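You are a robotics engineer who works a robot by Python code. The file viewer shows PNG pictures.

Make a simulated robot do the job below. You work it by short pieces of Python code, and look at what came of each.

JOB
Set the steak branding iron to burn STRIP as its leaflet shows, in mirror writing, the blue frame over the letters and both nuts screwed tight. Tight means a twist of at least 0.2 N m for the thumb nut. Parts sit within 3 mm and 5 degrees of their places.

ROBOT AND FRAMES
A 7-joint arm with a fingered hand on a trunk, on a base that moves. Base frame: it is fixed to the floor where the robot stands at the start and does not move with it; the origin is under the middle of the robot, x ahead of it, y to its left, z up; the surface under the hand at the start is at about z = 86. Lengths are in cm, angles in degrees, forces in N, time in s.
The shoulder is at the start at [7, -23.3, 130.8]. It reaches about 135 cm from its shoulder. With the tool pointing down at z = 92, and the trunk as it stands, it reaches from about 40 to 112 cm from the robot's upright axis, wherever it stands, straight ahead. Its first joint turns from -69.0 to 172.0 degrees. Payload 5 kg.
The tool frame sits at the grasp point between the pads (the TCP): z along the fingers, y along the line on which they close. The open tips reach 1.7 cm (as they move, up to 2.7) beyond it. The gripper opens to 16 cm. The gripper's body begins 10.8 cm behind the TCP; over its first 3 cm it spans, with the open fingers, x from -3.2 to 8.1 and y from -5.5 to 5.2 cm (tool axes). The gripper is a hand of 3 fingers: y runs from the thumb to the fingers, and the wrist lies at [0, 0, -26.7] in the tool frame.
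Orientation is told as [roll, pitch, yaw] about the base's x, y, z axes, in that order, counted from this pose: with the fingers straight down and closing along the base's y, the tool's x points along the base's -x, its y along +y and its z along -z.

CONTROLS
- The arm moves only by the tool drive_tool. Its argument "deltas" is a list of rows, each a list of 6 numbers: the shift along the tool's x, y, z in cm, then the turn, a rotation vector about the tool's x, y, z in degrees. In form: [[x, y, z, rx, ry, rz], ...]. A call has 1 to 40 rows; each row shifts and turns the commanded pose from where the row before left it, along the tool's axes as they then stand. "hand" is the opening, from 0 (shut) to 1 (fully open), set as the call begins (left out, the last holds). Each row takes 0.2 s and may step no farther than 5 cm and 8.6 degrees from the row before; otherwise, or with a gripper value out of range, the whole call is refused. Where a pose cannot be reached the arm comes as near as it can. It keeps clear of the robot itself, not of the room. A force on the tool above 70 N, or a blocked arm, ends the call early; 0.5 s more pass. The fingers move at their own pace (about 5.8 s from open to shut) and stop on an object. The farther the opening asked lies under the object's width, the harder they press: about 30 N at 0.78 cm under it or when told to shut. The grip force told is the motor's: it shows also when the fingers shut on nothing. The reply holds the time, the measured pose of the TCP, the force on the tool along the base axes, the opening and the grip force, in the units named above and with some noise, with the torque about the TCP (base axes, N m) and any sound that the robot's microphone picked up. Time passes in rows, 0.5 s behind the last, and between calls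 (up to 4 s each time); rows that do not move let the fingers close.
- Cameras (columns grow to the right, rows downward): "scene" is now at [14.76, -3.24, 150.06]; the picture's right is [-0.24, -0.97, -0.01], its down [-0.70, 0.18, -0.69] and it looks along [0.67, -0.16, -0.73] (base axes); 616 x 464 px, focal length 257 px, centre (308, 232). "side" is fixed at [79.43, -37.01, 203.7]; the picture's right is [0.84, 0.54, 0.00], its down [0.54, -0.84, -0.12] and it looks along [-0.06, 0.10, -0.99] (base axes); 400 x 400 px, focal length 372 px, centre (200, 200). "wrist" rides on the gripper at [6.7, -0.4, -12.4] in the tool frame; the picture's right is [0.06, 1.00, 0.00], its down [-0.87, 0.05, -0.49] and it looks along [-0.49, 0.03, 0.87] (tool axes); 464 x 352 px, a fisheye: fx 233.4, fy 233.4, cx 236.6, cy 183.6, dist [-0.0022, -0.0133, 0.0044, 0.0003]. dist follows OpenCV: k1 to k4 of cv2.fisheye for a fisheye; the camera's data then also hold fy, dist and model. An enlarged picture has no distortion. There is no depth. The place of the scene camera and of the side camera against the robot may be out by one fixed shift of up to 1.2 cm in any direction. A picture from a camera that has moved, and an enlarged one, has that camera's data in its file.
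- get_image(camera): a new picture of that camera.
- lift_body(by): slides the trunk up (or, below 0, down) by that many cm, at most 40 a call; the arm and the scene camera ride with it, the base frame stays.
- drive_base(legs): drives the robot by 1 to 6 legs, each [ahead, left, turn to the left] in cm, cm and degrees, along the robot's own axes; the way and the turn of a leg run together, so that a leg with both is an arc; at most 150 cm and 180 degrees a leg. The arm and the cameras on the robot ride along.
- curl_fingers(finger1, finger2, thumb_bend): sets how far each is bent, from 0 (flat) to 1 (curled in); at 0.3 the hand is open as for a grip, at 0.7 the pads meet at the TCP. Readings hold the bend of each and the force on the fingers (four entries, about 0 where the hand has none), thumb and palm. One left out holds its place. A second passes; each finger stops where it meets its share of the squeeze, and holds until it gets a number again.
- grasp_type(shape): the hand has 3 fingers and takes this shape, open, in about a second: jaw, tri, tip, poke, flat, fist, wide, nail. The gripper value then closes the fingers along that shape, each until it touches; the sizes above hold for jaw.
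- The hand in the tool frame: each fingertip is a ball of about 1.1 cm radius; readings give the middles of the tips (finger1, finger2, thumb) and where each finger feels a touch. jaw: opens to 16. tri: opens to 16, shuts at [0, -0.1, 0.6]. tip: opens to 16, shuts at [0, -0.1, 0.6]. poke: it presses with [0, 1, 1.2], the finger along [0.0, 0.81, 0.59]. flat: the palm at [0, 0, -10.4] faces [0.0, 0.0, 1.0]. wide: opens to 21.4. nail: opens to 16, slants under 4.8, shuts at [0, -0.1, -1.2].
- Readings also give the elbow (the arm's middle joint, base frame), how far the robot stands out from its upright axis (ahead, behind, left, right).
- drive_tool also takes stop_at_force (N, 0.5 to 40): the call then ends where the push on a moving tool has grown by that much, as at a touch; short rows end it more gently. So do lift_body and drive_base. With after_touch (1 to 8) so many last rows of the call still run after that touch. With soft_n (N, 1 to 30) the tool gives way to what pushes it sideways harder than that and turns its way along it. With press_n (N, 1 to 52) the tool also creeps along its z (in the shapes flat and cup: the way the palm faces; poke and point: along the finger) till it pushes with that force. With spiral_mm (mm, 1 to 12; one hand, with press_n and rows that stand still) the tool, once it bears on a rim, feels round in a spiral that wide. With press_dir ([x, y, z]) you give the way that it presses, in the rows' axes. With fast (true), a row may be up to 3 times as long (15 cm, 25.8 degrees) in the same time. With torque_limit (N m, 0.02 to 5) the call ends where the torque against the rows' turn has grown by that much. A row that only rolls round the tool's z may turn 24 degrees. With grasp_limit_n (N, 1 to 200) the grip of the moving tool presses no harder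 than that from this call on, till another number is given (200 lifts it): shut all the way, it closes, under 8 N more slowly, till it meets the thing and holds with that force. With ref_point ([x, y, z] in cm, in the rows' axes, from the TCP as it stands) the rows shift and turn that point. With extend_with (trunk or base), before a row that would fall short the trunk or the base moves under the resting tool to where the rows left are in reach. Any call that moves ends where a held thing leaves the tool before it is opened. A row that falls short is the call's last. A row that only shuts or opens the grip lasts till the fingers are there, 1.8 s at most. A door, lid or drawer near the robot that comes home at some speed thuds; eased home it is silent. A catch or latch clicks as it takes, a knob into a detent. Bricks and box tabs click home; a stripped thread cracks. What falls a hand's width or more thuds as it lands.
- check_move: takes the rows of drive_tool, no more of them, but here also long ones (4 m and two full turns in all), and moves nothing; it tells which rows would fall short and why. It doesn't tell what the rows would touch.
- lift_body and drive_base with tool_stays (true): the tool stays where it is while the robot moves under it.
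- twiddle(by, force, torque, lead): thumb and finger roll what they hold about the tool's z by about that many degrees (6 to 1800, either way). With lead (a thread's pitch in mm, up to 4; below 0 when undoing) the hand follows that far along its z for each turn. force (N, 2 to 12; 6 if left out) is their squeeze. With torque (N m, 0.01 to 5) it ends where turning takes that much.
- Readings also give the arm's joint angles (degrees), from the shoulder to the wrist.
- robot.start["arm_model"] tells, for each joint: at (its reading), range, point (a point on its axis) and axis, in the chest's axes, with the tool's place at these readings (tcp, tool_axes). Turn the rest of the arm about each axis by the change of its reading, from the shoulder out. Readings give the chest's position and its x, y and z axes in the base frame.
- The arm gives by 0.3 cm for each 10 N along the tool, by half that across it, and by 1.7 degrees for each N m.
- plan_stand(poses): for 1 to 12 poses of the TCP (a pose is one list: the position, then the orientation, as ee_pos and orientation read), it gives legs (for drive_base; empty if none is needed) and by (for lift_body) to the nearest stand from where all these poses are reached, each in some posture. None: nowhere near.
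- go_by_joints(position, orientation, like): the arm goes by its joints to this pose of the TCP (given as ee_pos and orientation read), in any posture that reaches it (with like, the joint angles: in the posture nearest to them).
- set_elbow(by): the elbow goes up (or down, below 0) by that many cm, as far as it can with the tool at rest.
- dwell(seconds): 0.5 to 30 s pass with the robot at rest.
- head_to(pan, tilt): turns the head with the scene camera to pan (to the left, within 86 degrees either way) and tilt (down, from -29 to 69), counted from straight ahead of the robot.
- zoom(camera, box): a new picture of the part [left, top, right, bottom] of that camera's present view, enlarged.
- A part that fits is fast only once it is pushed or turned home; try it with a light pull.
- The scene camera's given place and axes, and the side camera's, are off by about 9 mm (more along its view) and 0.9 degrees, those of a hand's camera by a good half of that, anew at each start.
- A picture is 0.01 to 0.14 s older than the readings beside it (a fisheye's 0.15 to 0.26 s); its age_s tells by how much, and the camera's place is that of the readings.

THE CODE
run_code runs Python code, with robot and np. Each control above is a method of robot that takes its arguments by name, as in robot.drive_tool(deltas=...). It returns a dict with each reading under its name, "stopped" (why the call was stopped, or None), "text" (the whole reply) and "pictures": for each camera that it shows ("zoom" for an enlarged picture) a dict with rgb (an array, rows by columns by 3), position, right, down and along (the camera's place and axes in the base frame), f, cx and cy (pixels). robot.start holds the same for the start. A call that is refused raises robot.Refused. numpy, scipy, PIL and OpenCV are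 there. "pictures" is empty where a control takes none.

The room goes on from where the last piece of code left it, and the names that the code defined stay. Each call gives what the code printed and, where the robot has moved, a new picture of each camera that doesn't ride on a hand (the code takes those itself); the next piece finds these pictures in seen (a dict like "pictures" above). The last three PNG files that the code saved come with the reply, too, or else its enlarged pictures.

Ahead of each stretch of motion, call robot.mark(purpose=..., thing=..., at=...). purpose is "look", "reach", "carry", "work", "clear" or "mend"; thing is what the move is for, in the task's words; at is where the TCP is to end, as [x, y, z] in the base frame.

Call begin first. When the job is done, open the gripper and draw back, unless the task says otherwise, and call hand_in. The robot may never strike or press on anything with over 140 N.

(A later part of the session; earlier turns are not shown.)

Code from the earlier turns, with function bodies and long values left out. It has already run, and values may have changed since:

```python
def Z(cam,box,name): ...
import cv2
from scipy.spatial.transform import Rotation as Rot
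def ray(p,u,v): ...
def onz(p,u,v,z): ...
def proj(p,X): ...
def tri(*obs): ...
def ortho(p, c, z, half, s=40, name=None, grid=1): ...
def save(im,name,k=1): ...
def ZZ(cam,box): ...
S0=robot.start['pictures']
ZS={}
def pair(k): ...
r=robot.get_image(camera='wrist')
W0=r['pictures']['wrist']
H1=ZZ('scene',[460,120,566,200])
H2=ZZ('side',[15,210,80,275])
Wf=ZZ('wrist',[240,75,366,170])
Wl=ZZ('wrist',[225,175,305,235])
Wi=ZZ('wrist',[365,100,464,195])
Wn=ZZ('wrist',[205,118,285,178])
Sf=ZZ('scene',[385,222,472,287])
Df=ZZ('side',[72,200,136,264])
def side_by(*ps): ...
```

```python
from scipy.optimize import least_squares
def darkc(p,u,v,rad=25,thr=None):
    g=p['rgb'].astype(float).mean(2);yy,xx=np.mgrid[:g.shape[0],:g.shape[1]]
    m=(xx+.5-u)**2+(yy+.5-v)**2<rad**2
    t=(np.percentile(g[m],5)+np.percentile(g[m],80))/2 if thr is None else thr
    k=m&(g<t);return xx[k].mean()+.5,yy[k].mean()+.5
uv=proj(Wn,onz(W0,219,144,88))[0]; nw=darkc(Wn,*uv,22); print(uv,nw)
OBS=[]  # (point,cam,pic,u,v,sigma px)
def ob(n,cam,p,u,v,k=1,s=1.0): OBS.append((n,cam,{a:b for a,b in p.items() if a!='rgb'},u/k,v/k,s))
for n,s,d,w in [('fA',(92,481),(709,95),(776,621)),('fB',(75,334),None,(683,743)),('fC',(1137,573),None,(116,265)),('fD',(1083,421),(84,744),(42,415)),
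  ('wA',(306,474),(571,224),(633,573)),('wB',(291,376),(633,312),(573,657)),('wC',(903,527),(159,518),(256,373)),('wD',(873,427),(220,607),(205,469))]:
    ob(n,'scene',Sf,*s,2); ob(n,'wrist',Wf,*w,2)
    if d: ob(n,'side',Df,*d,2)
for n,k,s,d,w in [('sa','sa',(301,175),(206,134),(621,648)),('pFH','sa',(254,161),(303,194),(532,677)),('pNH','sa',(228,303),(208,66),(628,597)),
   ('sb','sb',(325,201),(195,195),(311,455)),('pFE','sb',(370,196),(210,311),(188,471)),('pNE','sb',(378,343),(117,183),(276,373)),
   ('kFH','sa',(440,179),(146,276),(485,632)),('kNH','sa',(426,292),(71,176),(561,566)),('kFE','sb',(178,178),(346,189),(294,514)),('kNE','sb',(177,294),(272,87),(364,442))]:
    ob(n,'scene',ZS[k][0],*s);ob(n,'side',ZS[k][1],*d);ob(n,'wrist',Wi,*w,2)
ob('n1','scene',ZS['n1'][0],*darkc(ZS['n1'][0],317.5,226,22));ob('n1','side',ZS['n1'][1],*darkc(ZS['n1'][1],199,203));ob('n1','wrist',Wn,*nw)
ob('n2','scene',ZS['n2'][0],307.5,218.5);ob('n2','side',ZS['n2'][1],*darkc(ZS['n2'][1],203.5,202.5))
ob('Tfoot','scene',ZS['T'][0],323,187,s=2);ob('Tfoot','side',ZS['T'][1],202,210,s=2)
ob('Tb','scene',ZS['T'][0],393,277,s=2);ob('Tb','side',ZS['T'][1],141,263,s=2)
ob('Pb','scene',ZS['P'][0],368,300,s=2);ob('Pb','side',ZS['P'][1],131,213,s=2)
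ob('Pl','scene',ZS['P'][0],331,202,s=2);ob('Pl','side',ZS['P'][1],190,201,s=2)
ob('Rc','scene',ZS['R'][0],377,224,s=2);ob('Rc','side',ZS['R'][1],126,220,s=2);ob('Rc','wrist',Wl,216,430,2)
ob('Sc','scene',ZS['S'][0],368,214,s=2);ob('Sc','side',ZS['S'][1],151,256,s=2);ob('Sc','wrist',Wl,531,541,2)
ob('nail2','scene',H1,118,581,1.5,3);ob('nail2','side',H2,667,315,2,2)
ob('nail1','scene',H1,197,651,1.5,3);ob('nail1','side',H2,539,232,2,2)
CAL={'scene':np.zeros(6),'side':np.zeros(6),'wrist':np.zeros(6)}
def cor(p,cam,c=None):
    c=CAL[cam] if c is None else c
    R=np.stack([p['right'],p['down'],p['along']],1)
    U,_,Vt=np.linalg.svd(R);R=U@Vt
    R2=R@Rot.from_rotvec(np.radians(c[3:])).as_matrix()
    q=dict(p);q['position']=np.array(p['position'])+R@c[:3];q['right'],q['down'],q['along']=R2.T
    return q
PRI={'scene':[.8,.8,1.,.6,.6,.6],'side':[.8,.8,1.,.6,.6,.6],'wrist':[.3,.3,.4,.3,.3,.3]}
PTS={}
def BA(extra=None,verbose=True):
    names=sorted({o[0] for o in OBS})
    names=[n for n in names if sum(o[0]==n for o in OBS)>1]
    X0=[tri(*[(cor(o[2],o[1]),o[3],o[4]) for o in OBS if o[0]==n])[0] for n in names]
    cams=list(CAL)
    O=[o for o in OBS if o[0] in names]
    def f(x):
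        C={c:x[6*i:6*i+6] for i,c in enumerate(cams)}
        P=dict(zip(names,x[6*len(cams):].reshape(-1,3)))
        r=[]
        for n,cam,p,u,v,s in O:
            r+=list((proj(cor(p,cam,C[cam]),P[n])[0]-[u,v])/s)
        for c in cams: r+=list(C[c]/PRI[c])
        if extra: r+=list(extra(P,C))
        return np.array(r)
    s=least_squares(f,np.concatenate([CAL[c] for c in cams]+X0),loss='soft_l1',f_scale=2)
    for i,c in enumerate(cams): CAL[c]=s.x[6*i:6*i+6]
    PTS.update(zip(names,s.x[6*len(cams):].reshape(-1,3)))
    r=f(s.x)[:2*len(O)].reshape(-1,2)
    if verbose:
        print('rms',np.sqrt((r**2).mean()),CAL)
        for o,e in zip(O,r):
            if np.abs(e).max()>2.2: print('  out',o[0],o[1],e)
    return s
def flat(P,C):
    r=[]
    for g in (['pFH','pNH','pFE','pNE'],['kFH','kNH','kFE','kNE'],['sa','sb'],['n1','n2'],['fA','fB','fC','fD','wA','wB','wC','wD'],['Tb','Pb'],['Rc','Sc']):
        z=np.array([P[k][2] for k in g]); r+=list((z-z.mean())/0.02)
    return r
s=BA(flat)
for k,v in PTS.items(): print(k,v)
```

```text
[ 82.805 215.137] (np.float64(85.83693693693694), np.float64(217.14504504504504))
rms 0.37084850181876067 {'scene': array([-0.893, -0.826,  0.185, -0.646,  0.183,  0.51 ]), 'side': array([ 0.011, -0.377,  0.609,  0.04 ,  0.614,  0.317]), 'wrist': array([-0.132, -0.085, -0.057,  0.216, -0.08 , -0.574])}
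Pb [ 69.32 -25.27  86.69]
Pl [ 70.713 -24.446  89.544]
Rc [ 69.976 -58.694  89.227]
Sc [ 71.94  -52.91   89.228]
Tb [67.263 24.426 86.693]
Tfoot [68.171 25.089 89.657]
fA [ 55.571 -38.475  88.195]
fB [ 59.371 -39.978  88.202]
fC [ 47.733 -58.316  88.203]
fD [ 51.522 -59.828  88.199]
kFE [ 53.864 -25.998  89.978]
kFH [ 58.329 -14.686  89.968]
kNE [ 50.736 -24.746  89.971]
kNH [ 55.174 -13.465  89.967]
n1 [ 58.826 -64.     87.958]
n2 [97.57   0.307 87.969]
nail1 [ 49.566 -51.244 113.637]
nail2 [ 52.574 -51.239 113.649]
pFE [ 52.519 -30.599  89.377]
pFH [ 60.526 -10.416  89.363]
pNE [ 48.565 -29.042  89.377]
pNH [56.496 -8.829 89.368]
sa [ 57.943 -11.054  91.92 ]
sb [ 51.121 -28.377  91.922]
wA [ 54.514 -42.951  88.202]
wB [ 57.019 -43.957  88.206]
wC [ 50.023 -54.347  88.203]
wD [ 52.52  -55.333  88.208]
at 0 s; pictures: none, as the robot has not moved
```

```python
def nails(P,C):
    return flat(P,C)+[(P['nail1'][0]-50.1)/0.08,(P['nail2'][0]-53.1)/0.08]
s=BA(nails)
for k in ['Pb','Rc','sa','sb','nail1','nail2']: print(k,PTS[k])
sc=cor(S0['scene'],'scene');sd=cor(S0['side'],'side')
OBST={}
for n,a,b in [('L_bl',(269,213),(264,170)),('L_br',(393,226),(153,242)),('L_tl',(271,125),(317,198)),('L_tr',(404,133),(176,296)),('C_bl',(161,234),(321,100)),('C_br',(235,243),(256,117)),('C_tl',(154,173),(360,78)),('C_tr',(234,181),(285,126))]:
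    OBST[n]=tri((sc,*a),(sd,*b));print(n,OBST[n])
zt=PTS['Rc'][2]
ims=[]
C0={}
for k,uv in [('P',(205,193)),('I',None),('R',(188,207)),('T',(214,180)),('S',(200,214))]:
    p=cor(ZS[k][1],'side')
    c=onz(p,*(uv or (210,190)),zt);C0[k]=c;print(k,c)
    ims.append(ortho(p,c,zt,3,60))
save(np.vstack([np.hstack(ims[:3]),np.hstack(ims[3:]+[ims[0]*0])]),'a')
big=ZZ('side',[100,20,400,320])
ortho(cor(big,'side'),(82,-15),86.6,(38,50),10,'b',grid=10)
```

```text
rms 0.3776606171213783 {'scene': array([-1.111, -1.046,  0.467, -0.62 ,  0.18 ,  0.507]), 'side': array([ 0.456, -0.134,  0.473,  0.025,  0.647,  0.316]), 'wrist': array([-0.171,  0.212,  0.244,  0.086, -0.102, -0.574])}
Pb [ 69.883 -25.205  86.497]
Rc [ 70.538 -58.709  89.062]
sa [ 58.473 -10.954  91.738]
sb [ 51.634 -28.321  91.74 ]
nail1 [ 50.08  -51.243 113.521]
nail2 [ 53.089 -51.238 113.531]
L_bl (array([85.541, -5.419, 87.14 ]), [0.0591093998277967, 0.05910939982779449])
L_br (array([ 67.81 , -43.997,  87.959]), [0.8476763159434848, 0.8476763159434934])
L_tl (array([ 98.91 , -11.231, 112.721]), [0.08389393233013104, 0.08389393233012706])
L_tr (array([ 82.29 , -49.648, 112.84 ]), [0.06729376482010961, 0.06729376482011903])
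C_bl (array([89.804, 30.938, 81.107]), [3.0676085044704497, 3.0676085044704453])
C_br (array([74.281,  7.658, 87.35 ]), [0.2711021557335847, 0.2711021557335771])
C_tl (array([ 93.818,  27.015, 104.438]), [0.311044772994487, 0.3110447729944876])
C_tr (array([ 83.17 ,   3.45 , 104.503]), [0.003351564051402543, 0.0033515640514125687])
P [ 71.468 -23.968  89.062]
I [101.115   9.992  89.062]
R [ 71.692 -57.586  89.062]
T [68.519 26.44  89.062]
S [ 73.005 -51.376  89.062]
at 0 s; pictures: a.png, b.png
```

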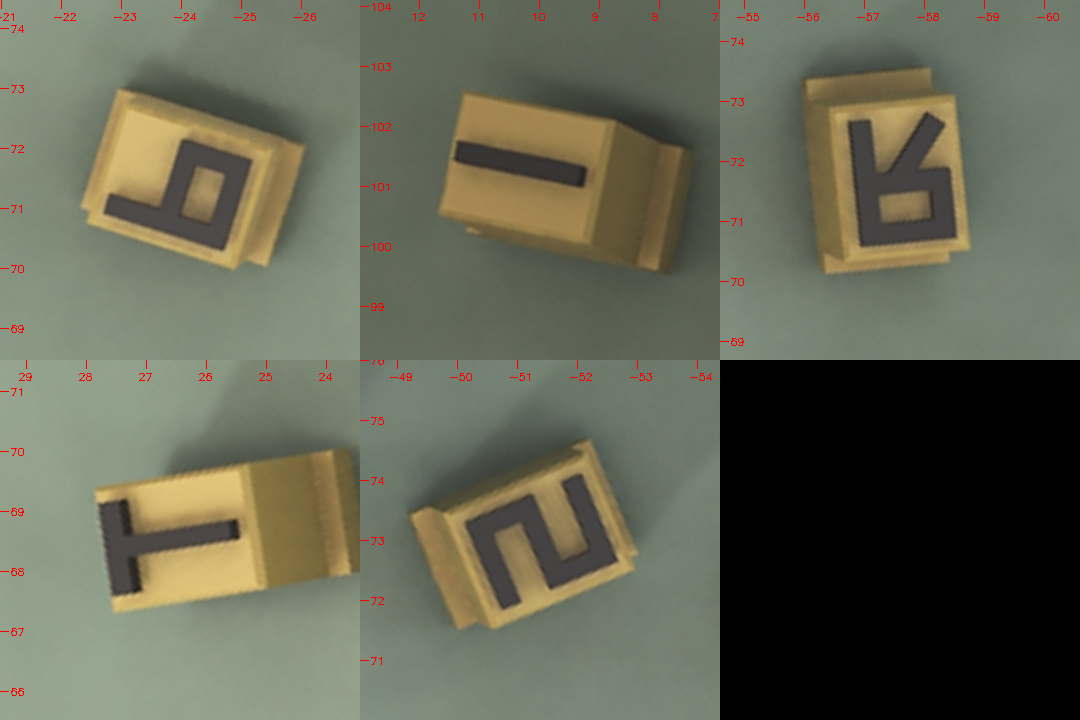

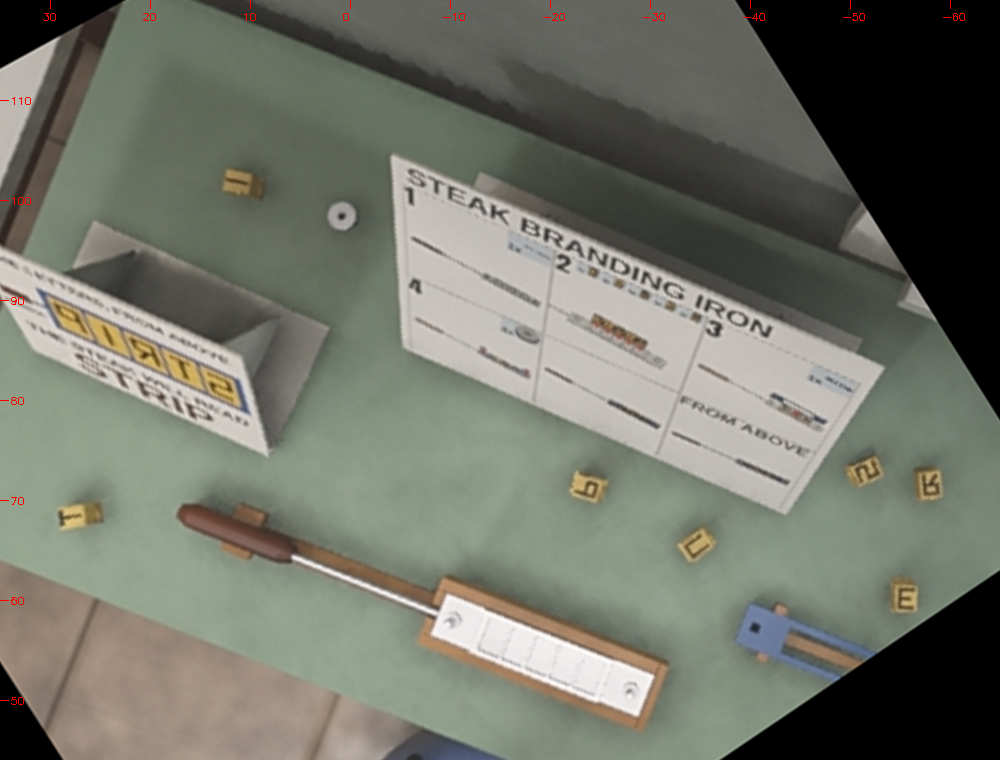

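```python
from scipy.spatial.transform import Slerp
from scipy.interpolate import PchipInterpolator, CubicSpline
R0=np.diag([-1.,1,-1])
def Rof(rpy): return Rot.from_euler('xyz',rpy,degrees=True).as_matrix()@R0
def rpyof(R): return Rot.from_matrix(R@R0.T).as_euler('xyz',degrees=True)
last=robot.start
def pose(r=None):
    r=r or last; return np.array(r['ee_pos'],float),Rof(r['orientation'])
def show(r,keys=('stopped','clock','ee_pos','orientation','wrist_force','wrist_torque','finger_gap','grip_force','finger forces','fingertips','joint angles','elbow')):
    print('; '.join(f'{k}={r.get(k)}' for k in keys))
def rows_from(poses,p0=None,Rs=None):
    if p0 is None: p0,Rs=pose()
    rows=[]
    for p,R in poses:
        rows.append([float(x) for x in list(Rs.T@(p-p0))+list(np.degrees(Rot.from_matrix(Rs.T@R).as_rotvec()))]);p0,Rs=p,R
    return rows
def path(wps,v=4.0,w=7.5,rad=4.0,start=None,nmin=3):
    # wps: list of (pos,[roll,pitch,yaw]) with yaw unwrapped; rounded corners, eased ends
    if start is None:
        p0=np.array(last['ee_pos'],float);e0=np.array(last['orientation'],float)
        e0[2]+=360*np.round((YAW-e0[2])/360)
    else: p0,e0=map(lambda a:np.array(a,float),start)
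    Q=np.array([np.r_[p0,e0]]+[np.r_[p,e] for p,e in wps],float)
    pts=[Q[0]]
    for i in range(1,len(Q)-1):
        la=np.linalg.norm((Q[i]-Q[i-1])[:3]);lb=np.linalg.norm((Q[i+1]-Q[i])[:3])
        a=Q[i]+(Q[i-1]-Q[i])*min(.5,rad/max(la,1e-6));b=Q[i]+(Q[i+1]-Q[i])*min(.5,rad/max(lb,1e-6))
        for t in np.linspace(0,1,15): pts.append((1-t)**2*a+2*t*(1-t)*Q[i]+t*t*b)
    pts.append(Q[-1]);pts=np.array(pts);d=np.diff(pts,axis=0)
    c=np.r_[0,np.cumsum(np.maximum(np.linalg.norm(d[:,:3],axis=1)/v,np.linalg.norm(d[:,3:],axis=1)/w)+1e-9)]
    n=nmin
    while True:
        k=np.arange(n);sp=np.minimum(1,np.minimum((k+.7)/3,(n-k-.3)/3))
        if sp.sum()>=c[-1]: break
        n+=1
    s=np.cumsum(sp)/sp.sum()*c[-1]
    out=np.stack([np.interp(s,c,pts[:,j]) for j in range(6)],1)
    return [(o[:3],Rof(o[3:])) for o in out]
YAW=0.
def go(wps,hand=None,v=4.0,w=7.5,rad=4.0,nmin=3,still=0,**kw):
    global last,YAW
    rows=rows_from(path(wps,v,w,rad,nmin=nmin))+[[0.]*6]*still
    if hand is not None: kw['hand']=float(hand)
    while rows:
        last=robot.drive_tool(deltas=rows[:40],**kw);rows=rows[40:]
        if last['stopped']: break
    YAW=wps[-1][1][2]
    show(last);return last
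for i in range(3):
    r=robot.get_image(camera='wrist');print(r.keys(),r['pictures']['wrist']['position'],r['pictures']['wrist']['along'])
ps=[[71.5,-24,88,0,0,-18],[101.3,10.2,88,0,0,-10],[101.3,10.2,110,0,0,-10],[71.7,-57.6,88,0,0,-85],[68.5,26.4,88,0,0,-170],[55,-20,91,0,0,68.5],[98,.5,88,0,0,0],[73,-51.4,88,0,-15,24]]
print(robot.plan_stand(poses=ps)['text'])
for p in ps: print(p,robot.check_move(deltas=rows_from([(np.array(p[:3]),Rof(p[3:]))]))['text'])
```

```text
dict_keys(['stopped', 'text', 'taken', 'pictures']) [ 44.95 -61.62 126.75] [ 0.49   0.032 -0.871]
dict_keys(['stopped', 'text', 'taken', 'pictures']) [ 44.95 -61.62 126.75] [ 0.49   0.032 -0.871]
dict_keys(['stopped', 'text', 'taken', 'pictures']) [ 44.95 -61.62 126.75] [ 0.49   0.032 -0.871]
legs: [[15.0, 15.0, 0.0]]
by: 10.0
[71.5, -24, 88, 0, 0, -18] every row is in reach
fingertips at the last pose, as now bent (base frame): [[72.8, -14.9, 87.4], [75.7, -15.9, 87.4], [68.6, -32.7, 87.6]]
[101.3, 10.2, 88, 0, 0, -10] would fall short: row 1 (row 1: joint 1, 2 at its end (1 is at the shoulder); short by 39.2 cm and 4.0 degrees; another posture of the arm reaches the last pose; with extend_with the robot looks for a place from which the rows are in reach)
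fingertips at the last pose, as now bent (base frame): [[101.3, 19.4, 87.4], [104.2, 18.9, 87.4], [99.6, 1.2, 87.6]]
[101.3, 10.2, 110, 0, 0, -10] would fall short: row 1 (row 1: joint 1, 2, 5 at its end (1 is at the shoulder); short by 35.7 cm and 4.0 degrees; another posture of the arm reaches the last pose; with extend_with the robot looks for a place from which the rows are in reach)
fingertips at the last pose, as now bent (base frame): [[101.2, 19.5, 109.4], [104.2, 18.9, 109.4], [99.6, 1.3, 109.6]]
[71.7, -57.6, 88, 0, 0, -85] every row is in reach
fingertips at the last pose, as now bent (base frame): [[80.6, -55.3, 87.5], [80.8, -58.3, 87.5], [62.6, -58.4, 87.7]]
[68.5, 26.4, 88, 0, 0, -170] would fall short: row 1 (row 1: joint 2, 7 at its end (1 is at the shoulder); short by 45.8 cm and 84.0 degrees; another posture of the arm reaches the last pose; with extend_with the robot looks for a place from which the rows are in reach)
fingertips at the last pose, as now bent (base frame): [[71.4, 17.8, 87.4], [68.5, 17.3, 87.3], [66.8, 35.5, 87.5]]
[55, -20, 91, 0, 0, 68.5] every row is in reach
fingertips at the last pose, as now bent (base frame): [[46.0, -18.1, 90.4], [47.1, -15.3, 90.4], [63.5, -23.3, 90.6]]
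[98, 0.5, 88, 0, 0, 0] would fall short: row 1 (row 1: joint 1, 2 at its end (1 is at the shoulder); short by 30.1 cm and 0.0 degrees; another posture of the arm reaches the last pose; with extend_with the robot looks for a place from which the rows are in reach)
fingertips at the last pose, as now bent (base frame): [[96.4, 9.6, 87.4], [99.4, 9.6, 87.4], [97.9, -8.6, 87.6]]
[73, -51.4, 88, 0, -15, 24] every row is in reach
fingertips at the last pose, as now bent (base frame): [[68.2, -43.7, 87.1], [70.8, -42.5, 87.9], [76.9, -59.7, 87.7]]
at 0 s; pictures: scene, side
```

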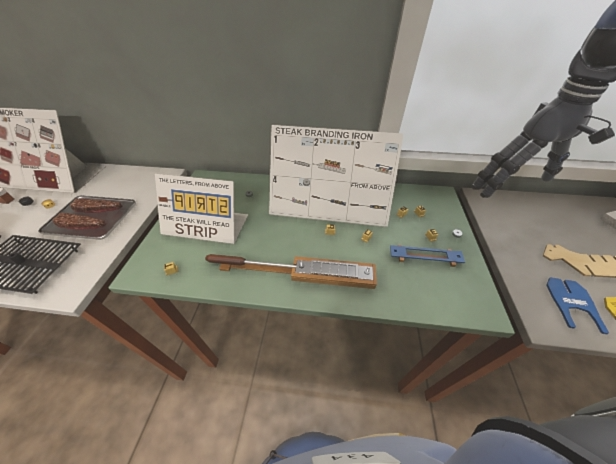

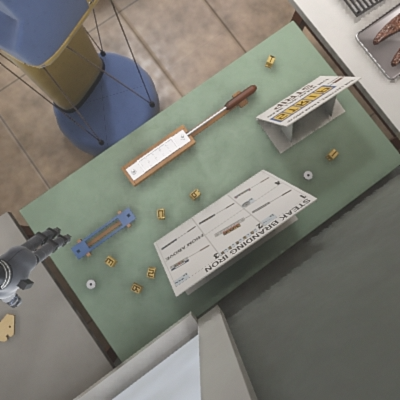

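```python
AM=robot.start['arm_model'];AT=np.array(AM['at']);RG=np.array(AM['range']);JP=np.array(AM['point']);JA=np.array(AM['axis']);JA/=np.linalg.norm(JA,axis=1)[:,None]
def rod(a,t):
    K=np.array([[0,-a[2],a[1]],[a[2],0,-a[0]],[-a[1],a[0],0]]);return np.eye(3)+np.sin(t)*K+(1-np.cos(t))*K@K
def FK(q,cp,cR):
    R=cR.copy();t=np.array(cp,float);pts=[];ax=[]
    for i in range(7):
        pts.append(R@JP[i]+t);ax.append(R@JA[i])
        Ri=rod(JA[i],np.radians(q[i]-AT[i]));t=t+R@(JP[i]-Ri@JP[i]);R=R@Ri
    return R@np.array(AM['tcp'])+t,R@np.array(AM['tool_axes']).T,np.array(pts),np.array(ax)
cp0=np.array(robot.start['chest position']);cR0=np.array(robot.start['chest axes']).T
print(FK(AT,cp0,cR0)[:3])
MID=RG.mean(1);HW=(RG[:,1]-RG[:,0])/2
def IK(p,R,q,cp,cR,it=150,cen=True):
    q=np.array(q,float)
    for k in range(it):
        x,Rx,pts,ax=FK(q,cp,cR)
        e=np.r_[(p-x)/30,Rot.from_matrix(R@Rx.T).as_rotvec()]
        J=np.vstack([np.cross(ax,x-pts).T/30,ax.T])
        Ji=J.T@np.linalg.inv(J@J.T+1e-3*np.eye(6))
        dq=Ji@e
        if cen and k<it-10: dq+=(np.eye(7)-Ji@J)@(-0.25*((q-MID)/HW)**5)
        dq*=min(1,0.2/np.abs(dq).max());q=np.clip(q+np.degrees(dq),RG[:,0],RG[:,1])
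    return q,np.linalg.norm(e)*30,pts[3]
ps=[[71.5,-24,88,0,0,-18],[101.3,10.2,88,0,0,-10],[101.3,10.2,110,0,0,-10],[71.7,-57.6,88,0,0,-85],[68.5,26.4,88,0,0,-170],[55,-20,91,0,0,68.5],[51.6,-28.3,91,0,0,68.5],[98,.5,88,0,0,0],[73,-51.4,88,0,15,24],[54,-49,88,0,0,68.5],[59,-64,88,0,0,0]]
for dx,dy,dz,h in [(0,0,0,0),(0,0,10,0),(15,15,10,0),(8,15,10,0),(0,0,10,20),(8,15,20,0)]:
    print('stand',dx,dy,dz,h)
    Rz=rod([0,0,1],np.radians(h))
    for p in ps:
        q,e,el=IK(np.array(p[:3]),Rof(p[3:]),[90,40,-80,70,0,70,0],cp0+[dx,dy,dz],Rz@cR0)
        q2,e2,el2=IK(np.array(p[:3]),Rof(p[3:]),[90,40,80,70,0,70,0],cp0+[dx,dy,dz],Rz@cR0)
        if e2<e: q,e,el=q2,e2,el2
        print('  ',p,q.round(),round(e,2),el.round())
```

```text
(array([ 51.468, -60.511, 114.955]), array([[-1.   , -0.   ,  0.001],
       [ 0.   ,  1.   , -0.005],
       [-0.001, -0.005, -1.   ]]), array([[  7.01 , -14.461, 130.856],
       [  7.01 , -23.261, 130.855],
       [  6.888, -37.93 , 139.141],
       [ 10.379, -72.183, 158.485],
       [ 49.261, -56.945, 150.132],
       [ 51.434, -60.375, 141.627],
       [ 51.442, -60.404, 136.127]]))
stand 0 0 0 0
   [71.5, -24, 88, 0, 0, -18] [ 101.   42. -115.  109.  -71.    2.   83.] 0.0 [ 50. -58. 138.]
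   [101.3, 10.2, 88, 0, 0, -10] [  93.  -14. -135.   28.  -68.   41.   60.] 0.0 [ 61.  -7. 131.]
   [101.3, 10.2, 110, 0, 0, -10] [ 111.  -15. -146.   36.  -65.   60.   65.] 0.0 [ 58.  -7. 147.]
   [71.7, -57.6, 88, 0, 0, -85] [115.   1. 135.  99.  42.  19. 167.] 0.0 [ 59. -27. 152.]
   [68.5, 26.4, 88, 0, 0, -170] [ 101.   -7. -113.   86.  -66.   12.  -96.] 0.0 [ 62. -13. 140.]
   [55, -20, 91, 0, 0, 68.5] [ 106.   44. -116.  132.  -71.   -2.   17.] 0.0 [ 49. -60. 141.]
   [51.6, -28.3, 91, 0, 0, 68.5] [ 106.   56. -116.  136.  -75.   -3.   10.] 0.0 [ 41. -68. 139.]
   [98, 0.5, 88, 0, 0, 0] [  95.    3. -116.   51.  -72.   20.   50.] 0.0 [ 63. -23. 134.]
   [73, -51.4, 88, 0, 15, 24] [103. -13. 120.  91.  60.  26.  78.] 0.0 [ 61. -13. 141.]
   [54, -49, 88, 0, 0, 68.5] [  95.   77. -106.  123.  -81.   -5.  -23.] 0.0 [ 23. -77. 131.]
   [59, -64, 88, 0, 0, 0] [  91.   81. -100.  105.  -82.   -2.   24.] 0.0 [ 19. -78. 130.]
stand 0 0 10 0
   [71.5, -24, 88, 0, 0, -18] [  90.   42. -111.  104.  -69.   -5.   79.] 0.0 [ 51. -58. 139.]
   [101.3, 10.2, 88, 0, 0, -10] [  87.  -17. -146.   24.  -57.   46.   67.] 0.0 [ 60.  -5. 135.]
   [101.3, 10.2, 110, 0, 0, -10] [ 103.  -14. -137.   33.  -70.   48.   61.] 0.0 [ 60.  -8. 150.]
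   [71.7, -57.6, 88, 0, 0, -85] [106.   3. 137.  94.  41.  13. 169.] 0.0 [ 61. -28. 154.]
   [68.5, 26.4, 88, 0, 0, -170] [  91.   -7. -113.   81.  -67.    4. -101.] 0.0 [ 62. -13. 140.]
   [55, -20, 91, 0, 0, 68.5] [  93.   44. -115.  127.  -70.  -12.   13.] 0.0 [ 50. -60. 142.]
   [51.6, -28.3, 91, 0, 0, 68.5] [  91.   55. -113.  131.  -73.  -14.    5.] 0.0 [ 42. -68. 140.]
   [98, 0.5, 88, 0, 0, 0] [  86.    2. -111.   43.  -72.   13.   44.] 0.0 [ 63. -21. 136.]
   [73, -51.4, 88, 0, 15, 24] [  94.   49. -121.   83.  -78.    9.    9.] 0.0 [ 47. -63. 142.]
   [54, -49, 88, 0, 0, 68.5] [ 77.  75. -98. 119. -74. -12. -27.] 0.0 [ 24. -77. 136.]
   [59, -64, 88, 0, 0, 0] [ 95.   0. 118. 103.  61.  -1.  79.] 0.0 [ 63. -27. 144.]
stand 15 15 10 0
   [71.5, -24, 88, 0, 0, -18] [  84.   65. -106.  121.  -73.  -13.   72.] 0.0 [ 49. -58. 137.]
   [101.3, 10.2, 88, 0, 0, -10] [  90.   17. -112.   76.  -69.    5.   70.] 0.0 [ 77. -21. 139.]
   [101.3, 10.2, 110, 0, 0, -10] [ 110.   17. -118.   84.  -70.   21.   76.] 0.0 [ 74. -21. 158.]
   [71.7, -57.6, 88, 0, 0, -85] [104.  14. 127.  98.  48.   8. 154.] 0.0 [ 75. -25. 152.]
   [68.5, 26.4, 88, 0, 0, -170] [  92.    6. -115.  113.  -66.   -7.  -85.] 0.0 [ 78. -11. 142.]
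   [55, -20, 91, 0, 0, 68.5] [105. -20. 136. 143.  51. -20.   2.] 0.0 [ 75.   8. 153.]
   [51.6, -28.3, 91, 0, 0, 68.5] [101.  -9. 127. 142.  58. -20. -12.] 0.0 [ 77.  -2. 149.]
   [98, 0.5, 88, 0, 0, 0] [  90.   27. -111.   85.  -69.    2.   59.] 0.0 [ 74. -31. 139.]
   [73, -51.4, 88, 0, 15, 24] [  92.   70. -115.   93.  -81.   -1.   -1.] 0.0 [ 44. -60. 140.]
   [54, -49, 88, 0, 0, 68.5] [ 16. 100. -51. 122. -56.  -9. -45.] 0.0 [ 22. -64. 148.]
   [59, -64, 88, 0, 0, 0] [ 97.  19. 117. 102.  60.   0.  60.] 0.0 [ 74. -30. 145.]
stand 8 15 10 0
   [71.5, -24, 88, 0, 0, -18] [103. -21. 132. 114.  52.  -2. 111.] 0.0 [ 68.   9. 151.]
   [101.3, 10.2, 88, 0, 0, -10] [  88.   12. -111.   61.  -70.    9.   61.] 0.0 [ 71. -16. 138.]
   [101.3, 10.2, 110, 0, 0, -10] [ 108.   12. -120.   70.  -71.   25.   67.] 0.0 [ 69. -17. 156.]
   [71.7, -57.6, 88, 0, 0, -85] [105.  15. 131.  91.  45.  14. 159.] 0.0 [ 67. -25. 152.]
   [68.5, 26.4, 88, 0, 0, -170] [  92.    8. -115.  106.  -66.   -4.  -93.] 0.0 [ 71. -12. 142.]
   [55, -20, 91, 0, 0, 68.5] [  87.   67. -110.  135.  -75.  -16.   -2.] 0.0 [ 41. -58. 138.]
   [51.6, -28.3, 91, 0, 0, 68.5] [ 77.  79. -98. 135. -77. -16. -15.] 0.0 [ 29. -63. 137.]
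   [98, 0.5, 88, 0, 0, 0] [  89.   22. -111.   72.  -69.    6.   51.] 0.0 [ 68. -26. 139.]
   [73, -51.4, 88, 0, 15, 24] [  93.   63. -118.   84.  -80.    3.   -3.] 0.0 [ 44. -57. 140.]
   [54, -49, 88, 0, 0, 68.5] [ 37.  91. -61. 115. -68.  -9. -46.] 0.0 [ 18. -64. 140.]
   [59, -64, 88, 0, 0, 0] [ 95.  16. 117.  95.  61.   3.  69.] 0.0 [ 68. -27. 144.]
stand 0 0 10 20
   [71.5, -24, 88, 0, 0, -18] [  82.   70. -102.  114.  -73.  -10.   81.] 0.0 [ 53. -60. 137.]
   [101.3, 10.2, 88, 0, 0, -10] [ 96. -14. 138.  57.  52.  29. 159.] 0.0 [ 62.  10. 144.]
   [101.3, 10.2, 110, 0, 0, -10] [ 106.   21. -122.   60.  -75.   26.   68.] 0.0 [ 69. -18. 154.]
   [71.7, -57.6, 88, 0, 0, -85] [113.  28. 132. 101.  34.  11. 158.] 0.0 [ 67. -31. 158.]
   [68.5, 26.4, 88, 0, 0, -170] [  92.   16. -114.   95.  -67.   -0.  -92.] 0.0 [ 70. -13. 141.]
   [55, -20, 91, 0, 0, 68.5] [106. -20. 134. 137.  52. -15.  26.] 0.0 [ 58.  14. 153.]
   [51.6, -28.3, 91, 0, 0, 68.5] [ 67.  84. -89. 139. -77. -18.   5.] 0.0 [ 42. -69. 137.]
   [98, 0.5, 88, 0, 0, 0] [ 96. -16. 129.  70.  57.  18. 143.] 0.0 [ 61.  11. 145.]
   [73, -51.4, 88, 0, 15, 24] [ 92.   7. 115.  95.  60.  15.  74.] 0.0 [ 70. -11. 141.]
   [54, -49, 88, 0, 0, 68.5] [ 16. 105. -57. 125. -48.  -9. -27.] 0.0 [ 32. -72. 152.]
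   [59, -64, 88, 0, 0, 0] [ 17. 108. -63. 109. -42.   4.  28.] 0.0 [ 31. -72. 155.]
stand 8 15 20 0
   [71.5, -24, 88, 0, 0, -18] [ 93. -21. 131. 107.  51.  -8. 116.] 0.0 [ 69.   9. 151.]
   [101.3, 10.2, 88, 0, 0, -10] [  79.   10. -106.   52.  -69.    2.   54.] 0.0 [ 70. -14. 139.]
   [101.3, 10.2, 110, 0, 0, -10] [  99.   12. -116.   68.  -71.   17.   66.] 0.0 [ 70. -17. 158.]
   [71.7, -57.6, 88, 0, 0, -85] [ 96.  16. 135.  85.  44.   9. 162.] 0.0 [ 68. -27. 153.]
   [68.5, 26.4, 88, 0, 0, -170] [  82.    8. -114.   99.  -66.  -12. -100.] 0.0 [ 70. -12. 141.]
   [55, -20, 91, 0, 0, 68.5] [ 96. -23. 137. 128.  49. -21.  16.] 0.0 [ 68.  11. 154.]
   [51.6, -28.3, 91, 0, 0, 68.5] [ 58.  76. -90. 128. -69. -24. -22.] 0.0 [ 30. -62. 142.]
   [98, 0.5, 88, 0, 0, 0] [  79.   21. -106.   64.  -68.   -1.   45.] 0.0 [ 68. -25. 140.]
   [73, -51.4, 88, 0, 15, 24] [  79.   60. -110.   77.  -75.   -1.   -6.] 0.0 [ 45. -55. 144.]
   [54, -49, 88, 0, 0, 68.5] [ 37.  86. -69. 109. -60. -13. -50.] 0.0 [ 21. -64. 146.]
   [59, -64, 88, 0, 0, 0] [ 83.  16. 118.  88.  64.  -6.  76.] 0.0 [ 68. -27. 143.]
at 0 s; pictures: none, as the robot has not moved
```

```python
for tgt in [(64,-26,108),(68,-24,104)]:
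    q1,e,el=IK(np.array(tgt,float),Rof([0,0,-18]),[101,42,-115,109,-71,2,83],cp0,cR0);print(q1,e,el)
    for t in np.linspace(0,1,11):
        x,R,pts,_=FK(AT+(q1-AT)*t,cp0,cR0);print(x.round(1),rpyof(R).round(),pts[3].round())
```

```text
[ 124.758   46.619 -119.262  121.961  -75.305   18.12    89.633] 1.9372546525352175e-14 [ 41.712 -61.828 152.686]
[ 51.5 -60.5 115. ] [-0. -0.  0.] [ 10. -72. 158.]
[ 49.2 -61.4 111. ] [  7.  -1. -10.] [  6. -76. 152.]
[ 48.9 -59.3 106.4] [ 15.   0. -17.] [  5. -78. 144.]
[ 50.4 -54.6 102.5] [ 21.   3. -20.] [  6. -79. 137.]
[ 52.9 -48.2  99.9] [ 26.   7. -20.] [ 11. -79. 131.]
[ 55.6 -41.1  99. ] [ 28.   9. -18.] [ 17. -79. 128.]
[ 57.9 -34.3  99.3] [ 28.  11. -16.] [ 24. -77. 128.]
[ 59.7 -28.8 100.5] [ 24.  11. -14.] [ 31. -74. 130.]
[ 61.1 -25.2 102.2] [ 18.  10. -13.] [ 37. -71. 136.]
[ 62.4 -24.3 104.6] [  9.   6. -15.] [ 41. -67. 144.]
[ 64. -26. 108.] [  0.   0. -18.] [ 42. -62. 153.]
[ 119.153   43.118 -118.65   116.644  -73.613   15.136   88.408] 6.037096407475029e-14 [ 45.663 -59.241 150.34 ]
[ 51.5 -60.5 115. ] [-0. -0.  0.] [ 10. -72. 158.]
[ 49.5 -61.7 110.5] [  7.  -1. -10.] [  6. -76. 151.]
[ 49.5 -59.7 105.5] [ 15.   1. -17.] [  5. -78. 143.]
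[ 51.2 -55.1 101. ] [ 21.   4. -21.] [  7. -79. 136.]
[ 54.  -48.6  97.9] [ 26.   7. -21.] [ 12. -79. 130.]
[ 57.1 -41.3  96.3] [ 28.  10. -19.] [ 18. -78. 127.]
[ 59.8 -34.1  96.2] [ 28.  12. -17.] [ 26. -76. 126.]
[ 62.  -28.   97.1] [ 24.  12. -15.] [ 33. -73. 128.]
[ 63.8 -24.   98.5] [ 18.  11. -14.] [ 40. -69. 134.]
[ 65.7 -22.6 100.7] [  9.   7. -15.] [ 44. -64. 141.]
[ 68. -24. 104.] [ -0.   0. -18.] [ 46. -59. 150.]
at 0 s; pictures: none, as the robot has not moved
```

```python
robot.mark(purpose='reach',thing='letter P',at=[71.4,-23.9,88.8])
last=robot.grasp_type(shape='tip');show(last)
try:
    last=robot.go_by_joints(position=[66,-25,105],orientation=[0,0,-17],like=[117,42,-118,118,-72,15,88]);show(last);YAW=-17
except robot.Refused as e: print(e)
W=robot.get_image(camera='wrist')['pictures']['wrist'];save(W['rgb'],'a',2)
print(last['text'])
```

```text
stopped=None; clock=0.9; ee_pos=[51.59, -61.16, 114.29]; orientation=[0.2, 0.1, -0.1]; wrist_force=[-0.6, 0.7, -0.9]; wrist_torque=[-0.01, -0.03, 0.01]; finger_gap=15.98; grip_force=0.1; finger forces=[0.0, 0.0, 0.0, 0.0, 0.0, 0.0]; fingertips=[[1.53, 9.07, 0.7], [-1.46, 9.02, 0.74], [0.04, -9.21, 0.5]]; joint angles=[0.8, 119.4, -0.4, 119.5, -75.0, 25.3, 32.6]; elbow=[10.47, -72.49, 158.27]
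stopped=None; clock=11.4; ee_pos=[65.98, -25.01, 104.99]; orientation=[0.2, 0.1, -17.1]; wrist_force=[0.9, -0.7, 1.1]; wrist_torque=[0.01, 0.01, 0.01]; finger_gap=15.99; grip_force=0.0; finger forces=[0.1, 0.1, 0.1, 0.0, 0.1, 0.1]; fingertips=[[1.46, 9.01, 0.68], [-1.5, 8.97, 0.62], [0.04, -9.21, 0.5]]; joint angles=[123.2, 44.0, -121.3, 120.3, -72.3, 16.4, 89.5]; elbow=[43.65, -60.05, 152.51]
clock: 11.4
ee_pos: [65.98, -25.01, 104.99]
orientation: [0.2, 0.1, -17.1]
wrist_force: [0.9, -0.7, 1.1]
wrist_torque: [0.01, 0.01, 0.01]
finger_gap: 15.99
grip_force: 0.0
shape: tip
bend: [0.3, 0.3, 0.3]
finger forces: [0.1, 0.1, 0.1, 0.0, 0.1, 0.1]
fingertips: [[1.46, 9.01, 0.68], [-1.5, 8.97, 0.62], [0.04, -9.21, 0.5]]
joint angles: [123.2, 44.0, -121.3, 120.3, -72.3, 16.4, 89.5]
elbow: [43.65, -60.05, 152.51]
trunk travel left (down, up): [-69.8, 24.2]
robot x, y, heading: [0.02, 0.21, 0.0]
stands out: [71.6, 28.0, 28.0, 70.2]
chest position: [0.55, -0.44, 130.68]
chest axes: [[1.0, 0.0, -0.0041], [0.0, 1.0, 0.0042], [0.0041, -0.0042, 1.0]]
head pan, tilt: [-14.1, 46.4]
at 11 s; pictures: scene, side, a.png
```

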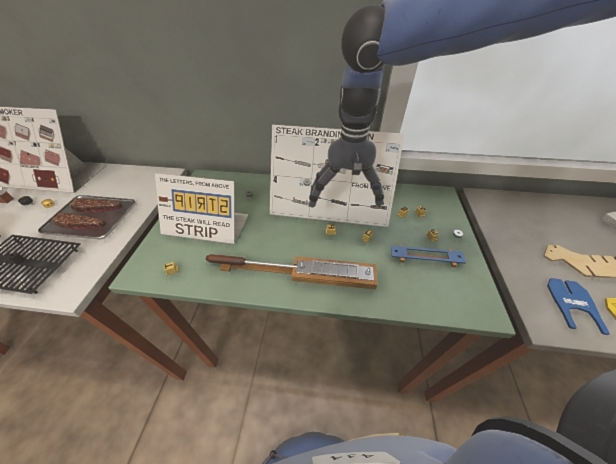

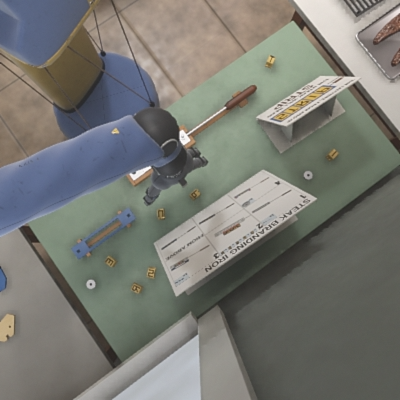

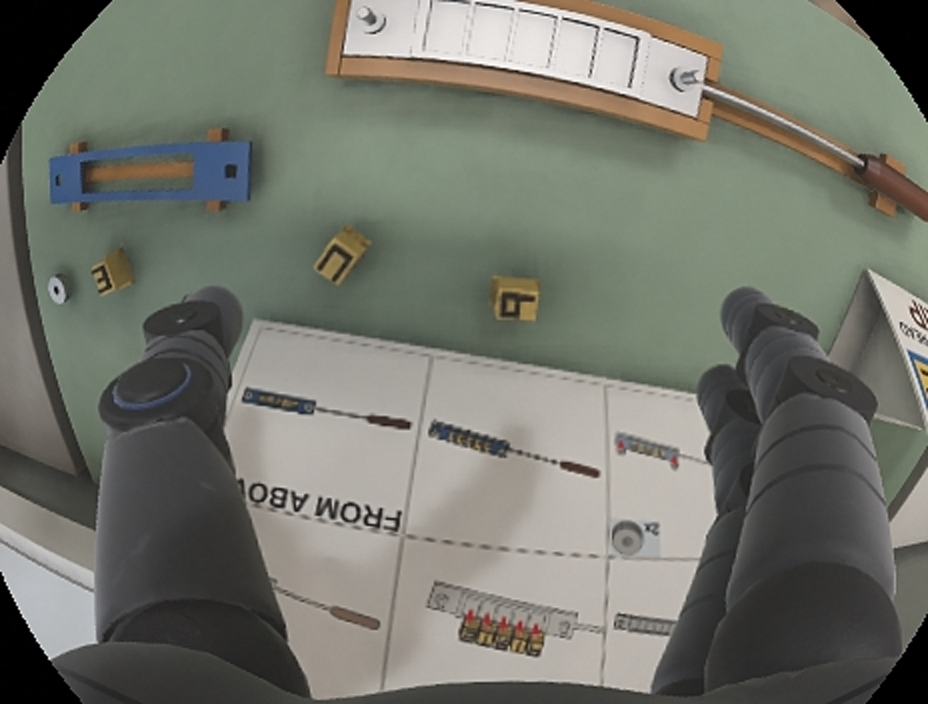

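```python
def WI():
    global W
    W=robot.get_image(camera='wrist')['pictures']['wrist'];return W
def zat(cam,X,half=39,full=None):
    full=full or robot.get_image(camera=cam)['pictures'][cam]
    u,v=proj(cor(full,cam),X)[0];h,w=full['rgb'].shape[:2]
    hv=half*(464/616 if cam=='scene' else 1)
    return ZZ(cam,[max(0,u-half),max(0,v-hv),min(w,u+half),min(h,v+hv)])
def overlay(p,cam,names,k=2):
    im=cv2.resize(p['rgb'],None,fx=k,fy=k,interpolation=cv2.INTER_CUBIC)
    for n in names:
        u,v=proj(cor(p,cam),PTS[n])[0]*k
        if 0<u<im.shape[1] and 0<v<im.shape[0]:
            cv2.circle(im,(int(u),int(v)),1,(255,0,0),-1);cv2.putText(im,n,(int(u)+8,int(v)-8),0,.45,(255,0,0),1);print(n,round(u,1),round(v,1))
    return im
A1=zat('wrist',(PTS['sa']+PTS['kFH'])/2,42);A2=zat('wrist',(PTS['sb']+PTS['kFE'])/2,42);A3=zat('wrist',C0['P'])
save(overlay(A1,'wrist',PTS),'a');save(overlay(A2,'wrist',PTS),'b');save(overlay(A3,'wrist',PTS),'c')
```

```text
kFH 244.1 628.0
kNH 309.9 386.9
pFH 466.4 706.6
pNH 571.4 414.7
sa 509.5 524.2
kFE 665.0 529.2
kNE 689.8 140.8
pFE 268.9 511.5
pNE 257.4 18.7
sb 336.8 225.9
Pb 311.3 299.8
Pl 414.3 482.2
at 11 s; pictures: a.png, b.png, c.png
```

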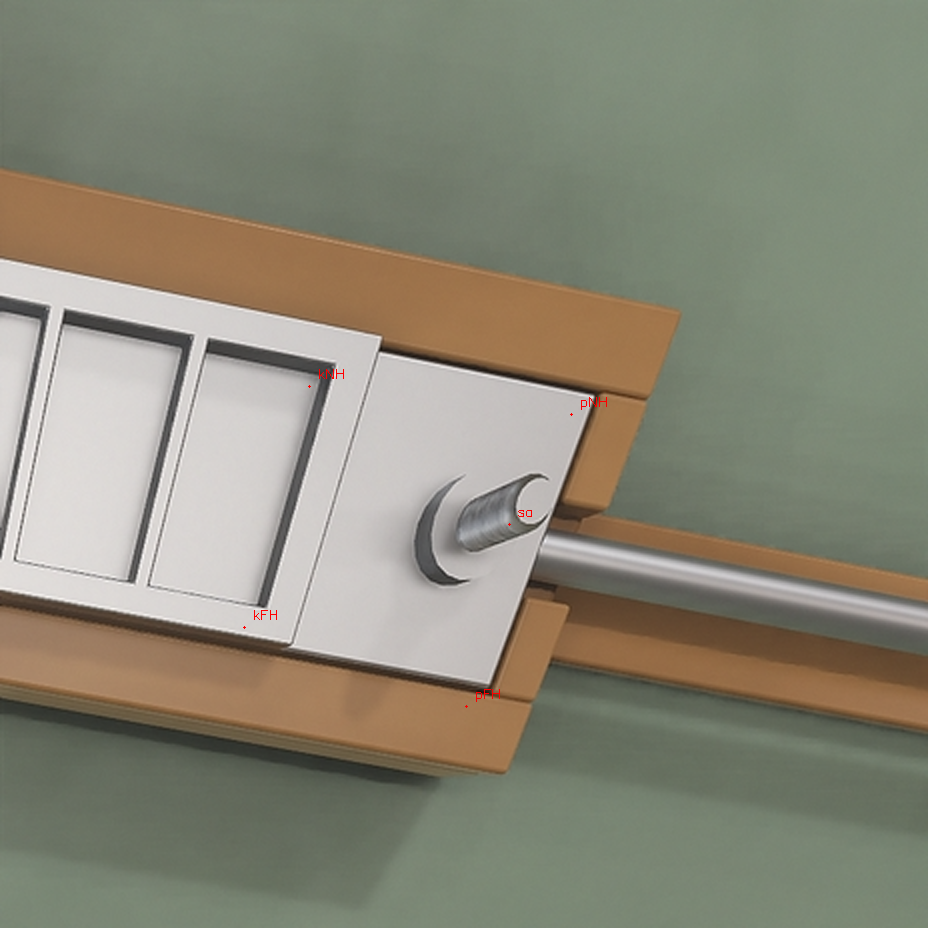

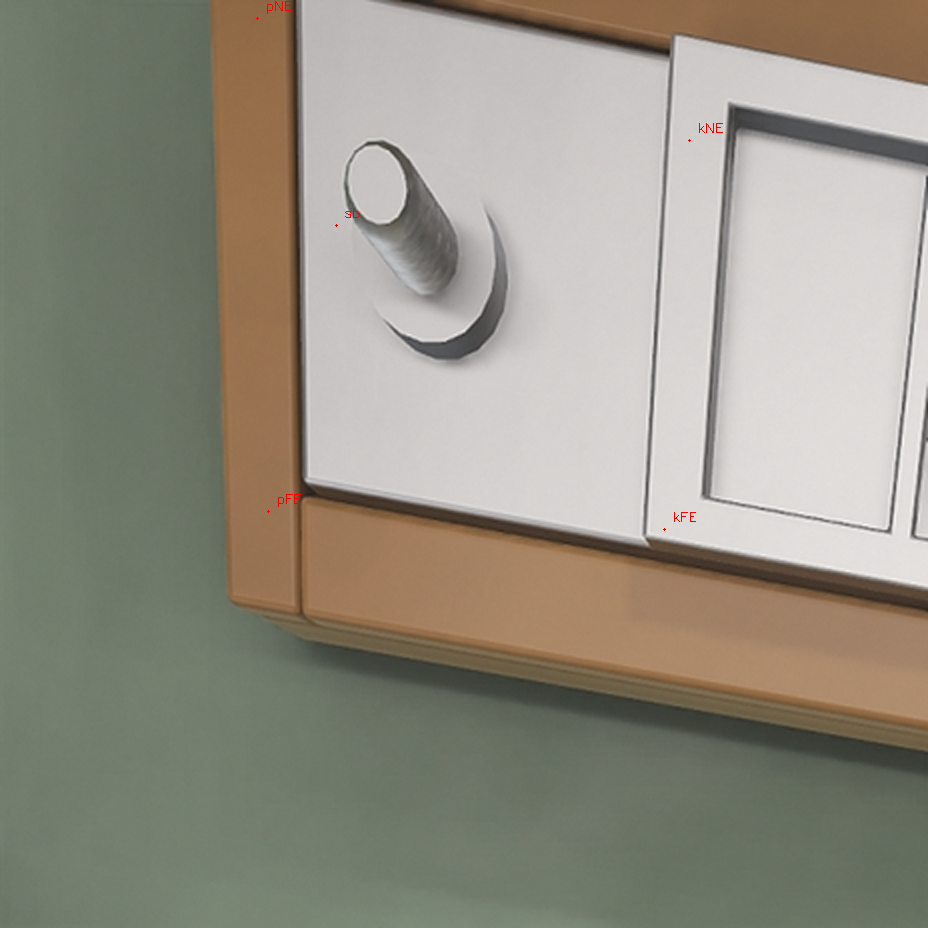

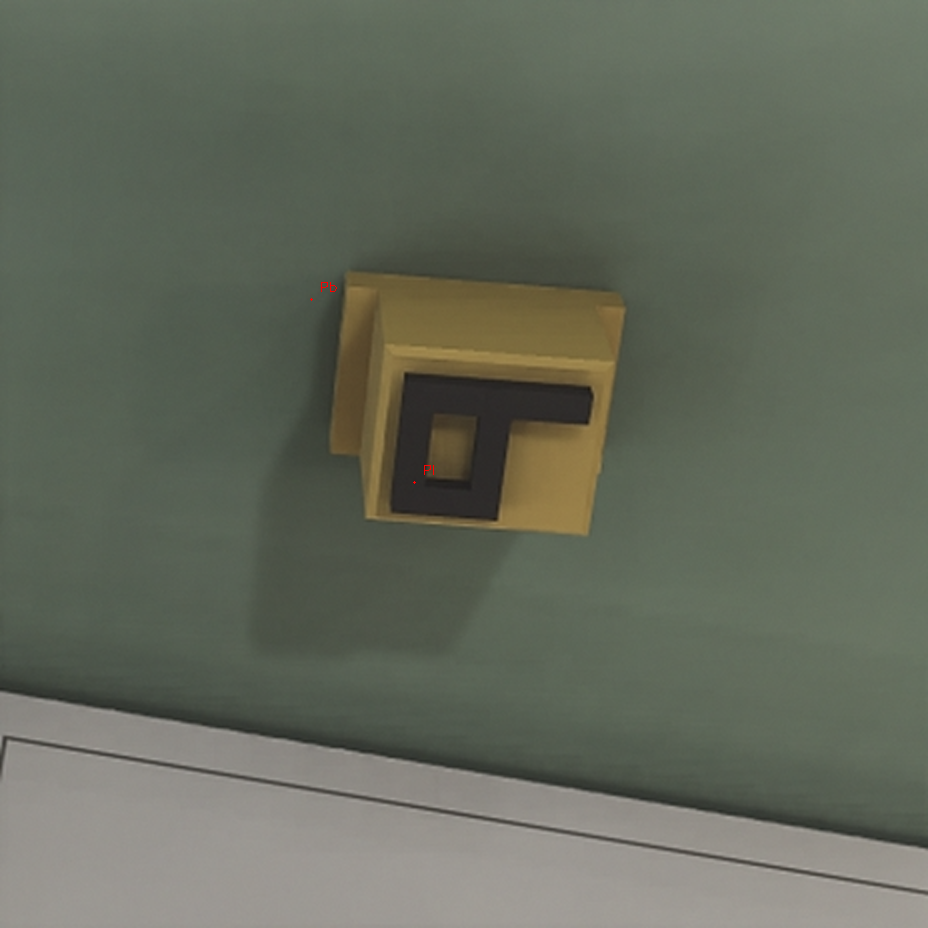

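```python
for n,uv in dict(kFH=(267,607),kNH=(335,364),pFH=(490,684),pNH=(596,394),sa=(534,500)).items(): ob(n,'wrist',A1,*uv,2)
for n,uv in dict(kFE=(702,497),kNE=(729,102),pFE=(307,479),sb=(377,184)).items(): ob(n,'wrist',A2,*uv,2)
ob('Pb','wrist',A3,347,271,2);ob('Pl','wrist',A3,451,452,2)
s=BA(nails)
for k in ['Pb','Rc','sa','sb','nail1','nail2']: print(k,PTS[k])
s=BA(flat)
for k in ['Pb','Rc','sa','sb','nail1','nail2']: print(k,PTS[k])
def fkr(r): return FK(r['joint angles'],r['chest position'],np.array(r['chest axes']).T)
print(fkr(last)[0],rpyof(fkr(last)[1]))
```

```text
rms 0.38877820197431434 {'scene': array([-1.305, -0.456, -0.079, -0.601, -0.138,  0.167]), 'side': array([ 0.86 , -0.615,  0.028,  0.024,  0.611, -0.146]), 'wrist': array([-0.08 ,  0.313,  0.442,  0.291,  0.106, -1.014])}
Pb [ 69.855 -24.589  85.932]
Rc [ 70.781 -58.396  88.513]
sa [ 58.216 -10.313  91.214]
sb [ 51.445 -27.885  91.224]
nail1 [ 50.074 -51.029 113.196]
nail2 [ 53.098 -50.999 113.202]
rms 0.3870847533836407 {'scene': array([-1.305, -0.245, -0.513, -0.633, -0.167,  0.16 ]), 'side': array([ 0.623, -0.819, -0.217,  0.044,  0.625, -0.164]), 'wrist': array([-0.086,  0.045,  0.228,  0.322,  0.152, -1.015])}
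Pb [ 69.537 -24.49   85.908]
Rc [ 70.475 -58.382  88.475]
sa [ 57.865 -10.183  91.205]
sb [ 51.085 -27.804  91.214]
nail1 [ 49.7   -51.011 113.231]
nail2 [ 52.749 -50.981 113.245]
[ 65.738 -24.359 105.268] [ -0.231  -0.061 -17.121]
at 11 s; pictures: none, as the robot has not moved
```

```python
s=BA(nails,False)
def tipsW(r=None):
    r=r or last;p,R=pose(r);return p+np.array(r['fingertips'])@R.T
def circ(p,c,rad=1.1):
    d=c-p['position'];L=np.linalg.norm(d);d/=L;a=np.cross(d,[0.1,0.2,1]);a/=np.linalg.norm(a);b=np.cross(d,a)
    t=np.linspace(0,2*np.pi,60)[:,None];rr=rad*L/np.sqrt(L*L-rad*rad)
    return proj(p,c+rr*(np.cos(t)*a+np.sin(t)*b))
def dots(im,uv,col=(255,0,0),k=1):
    for u,v in uv*k:
        if 0<=u<im.shape[1] and 0<=v<im.shape[0]: im[int(v),int(u)]=col
    return im
ims=[];TP=[]
for c in tipsW():
    p=zat('wrist',c);TP.append(p);ims.append(dots(p['rgb'].copy(),circ(cor(p,'wrist'),c)))
save(np.hstack(ims),'a')
ims=[]
for c in tipsW()[[0,2]]:
    p=zat('scene',c,30);ims.append(dots(p['rgb'].copy(),circ(cor(p,'scene'),c)))
save(np.hstack(ims),'b')
```

```text
at 11 s; pictures: a.png, b.png
```

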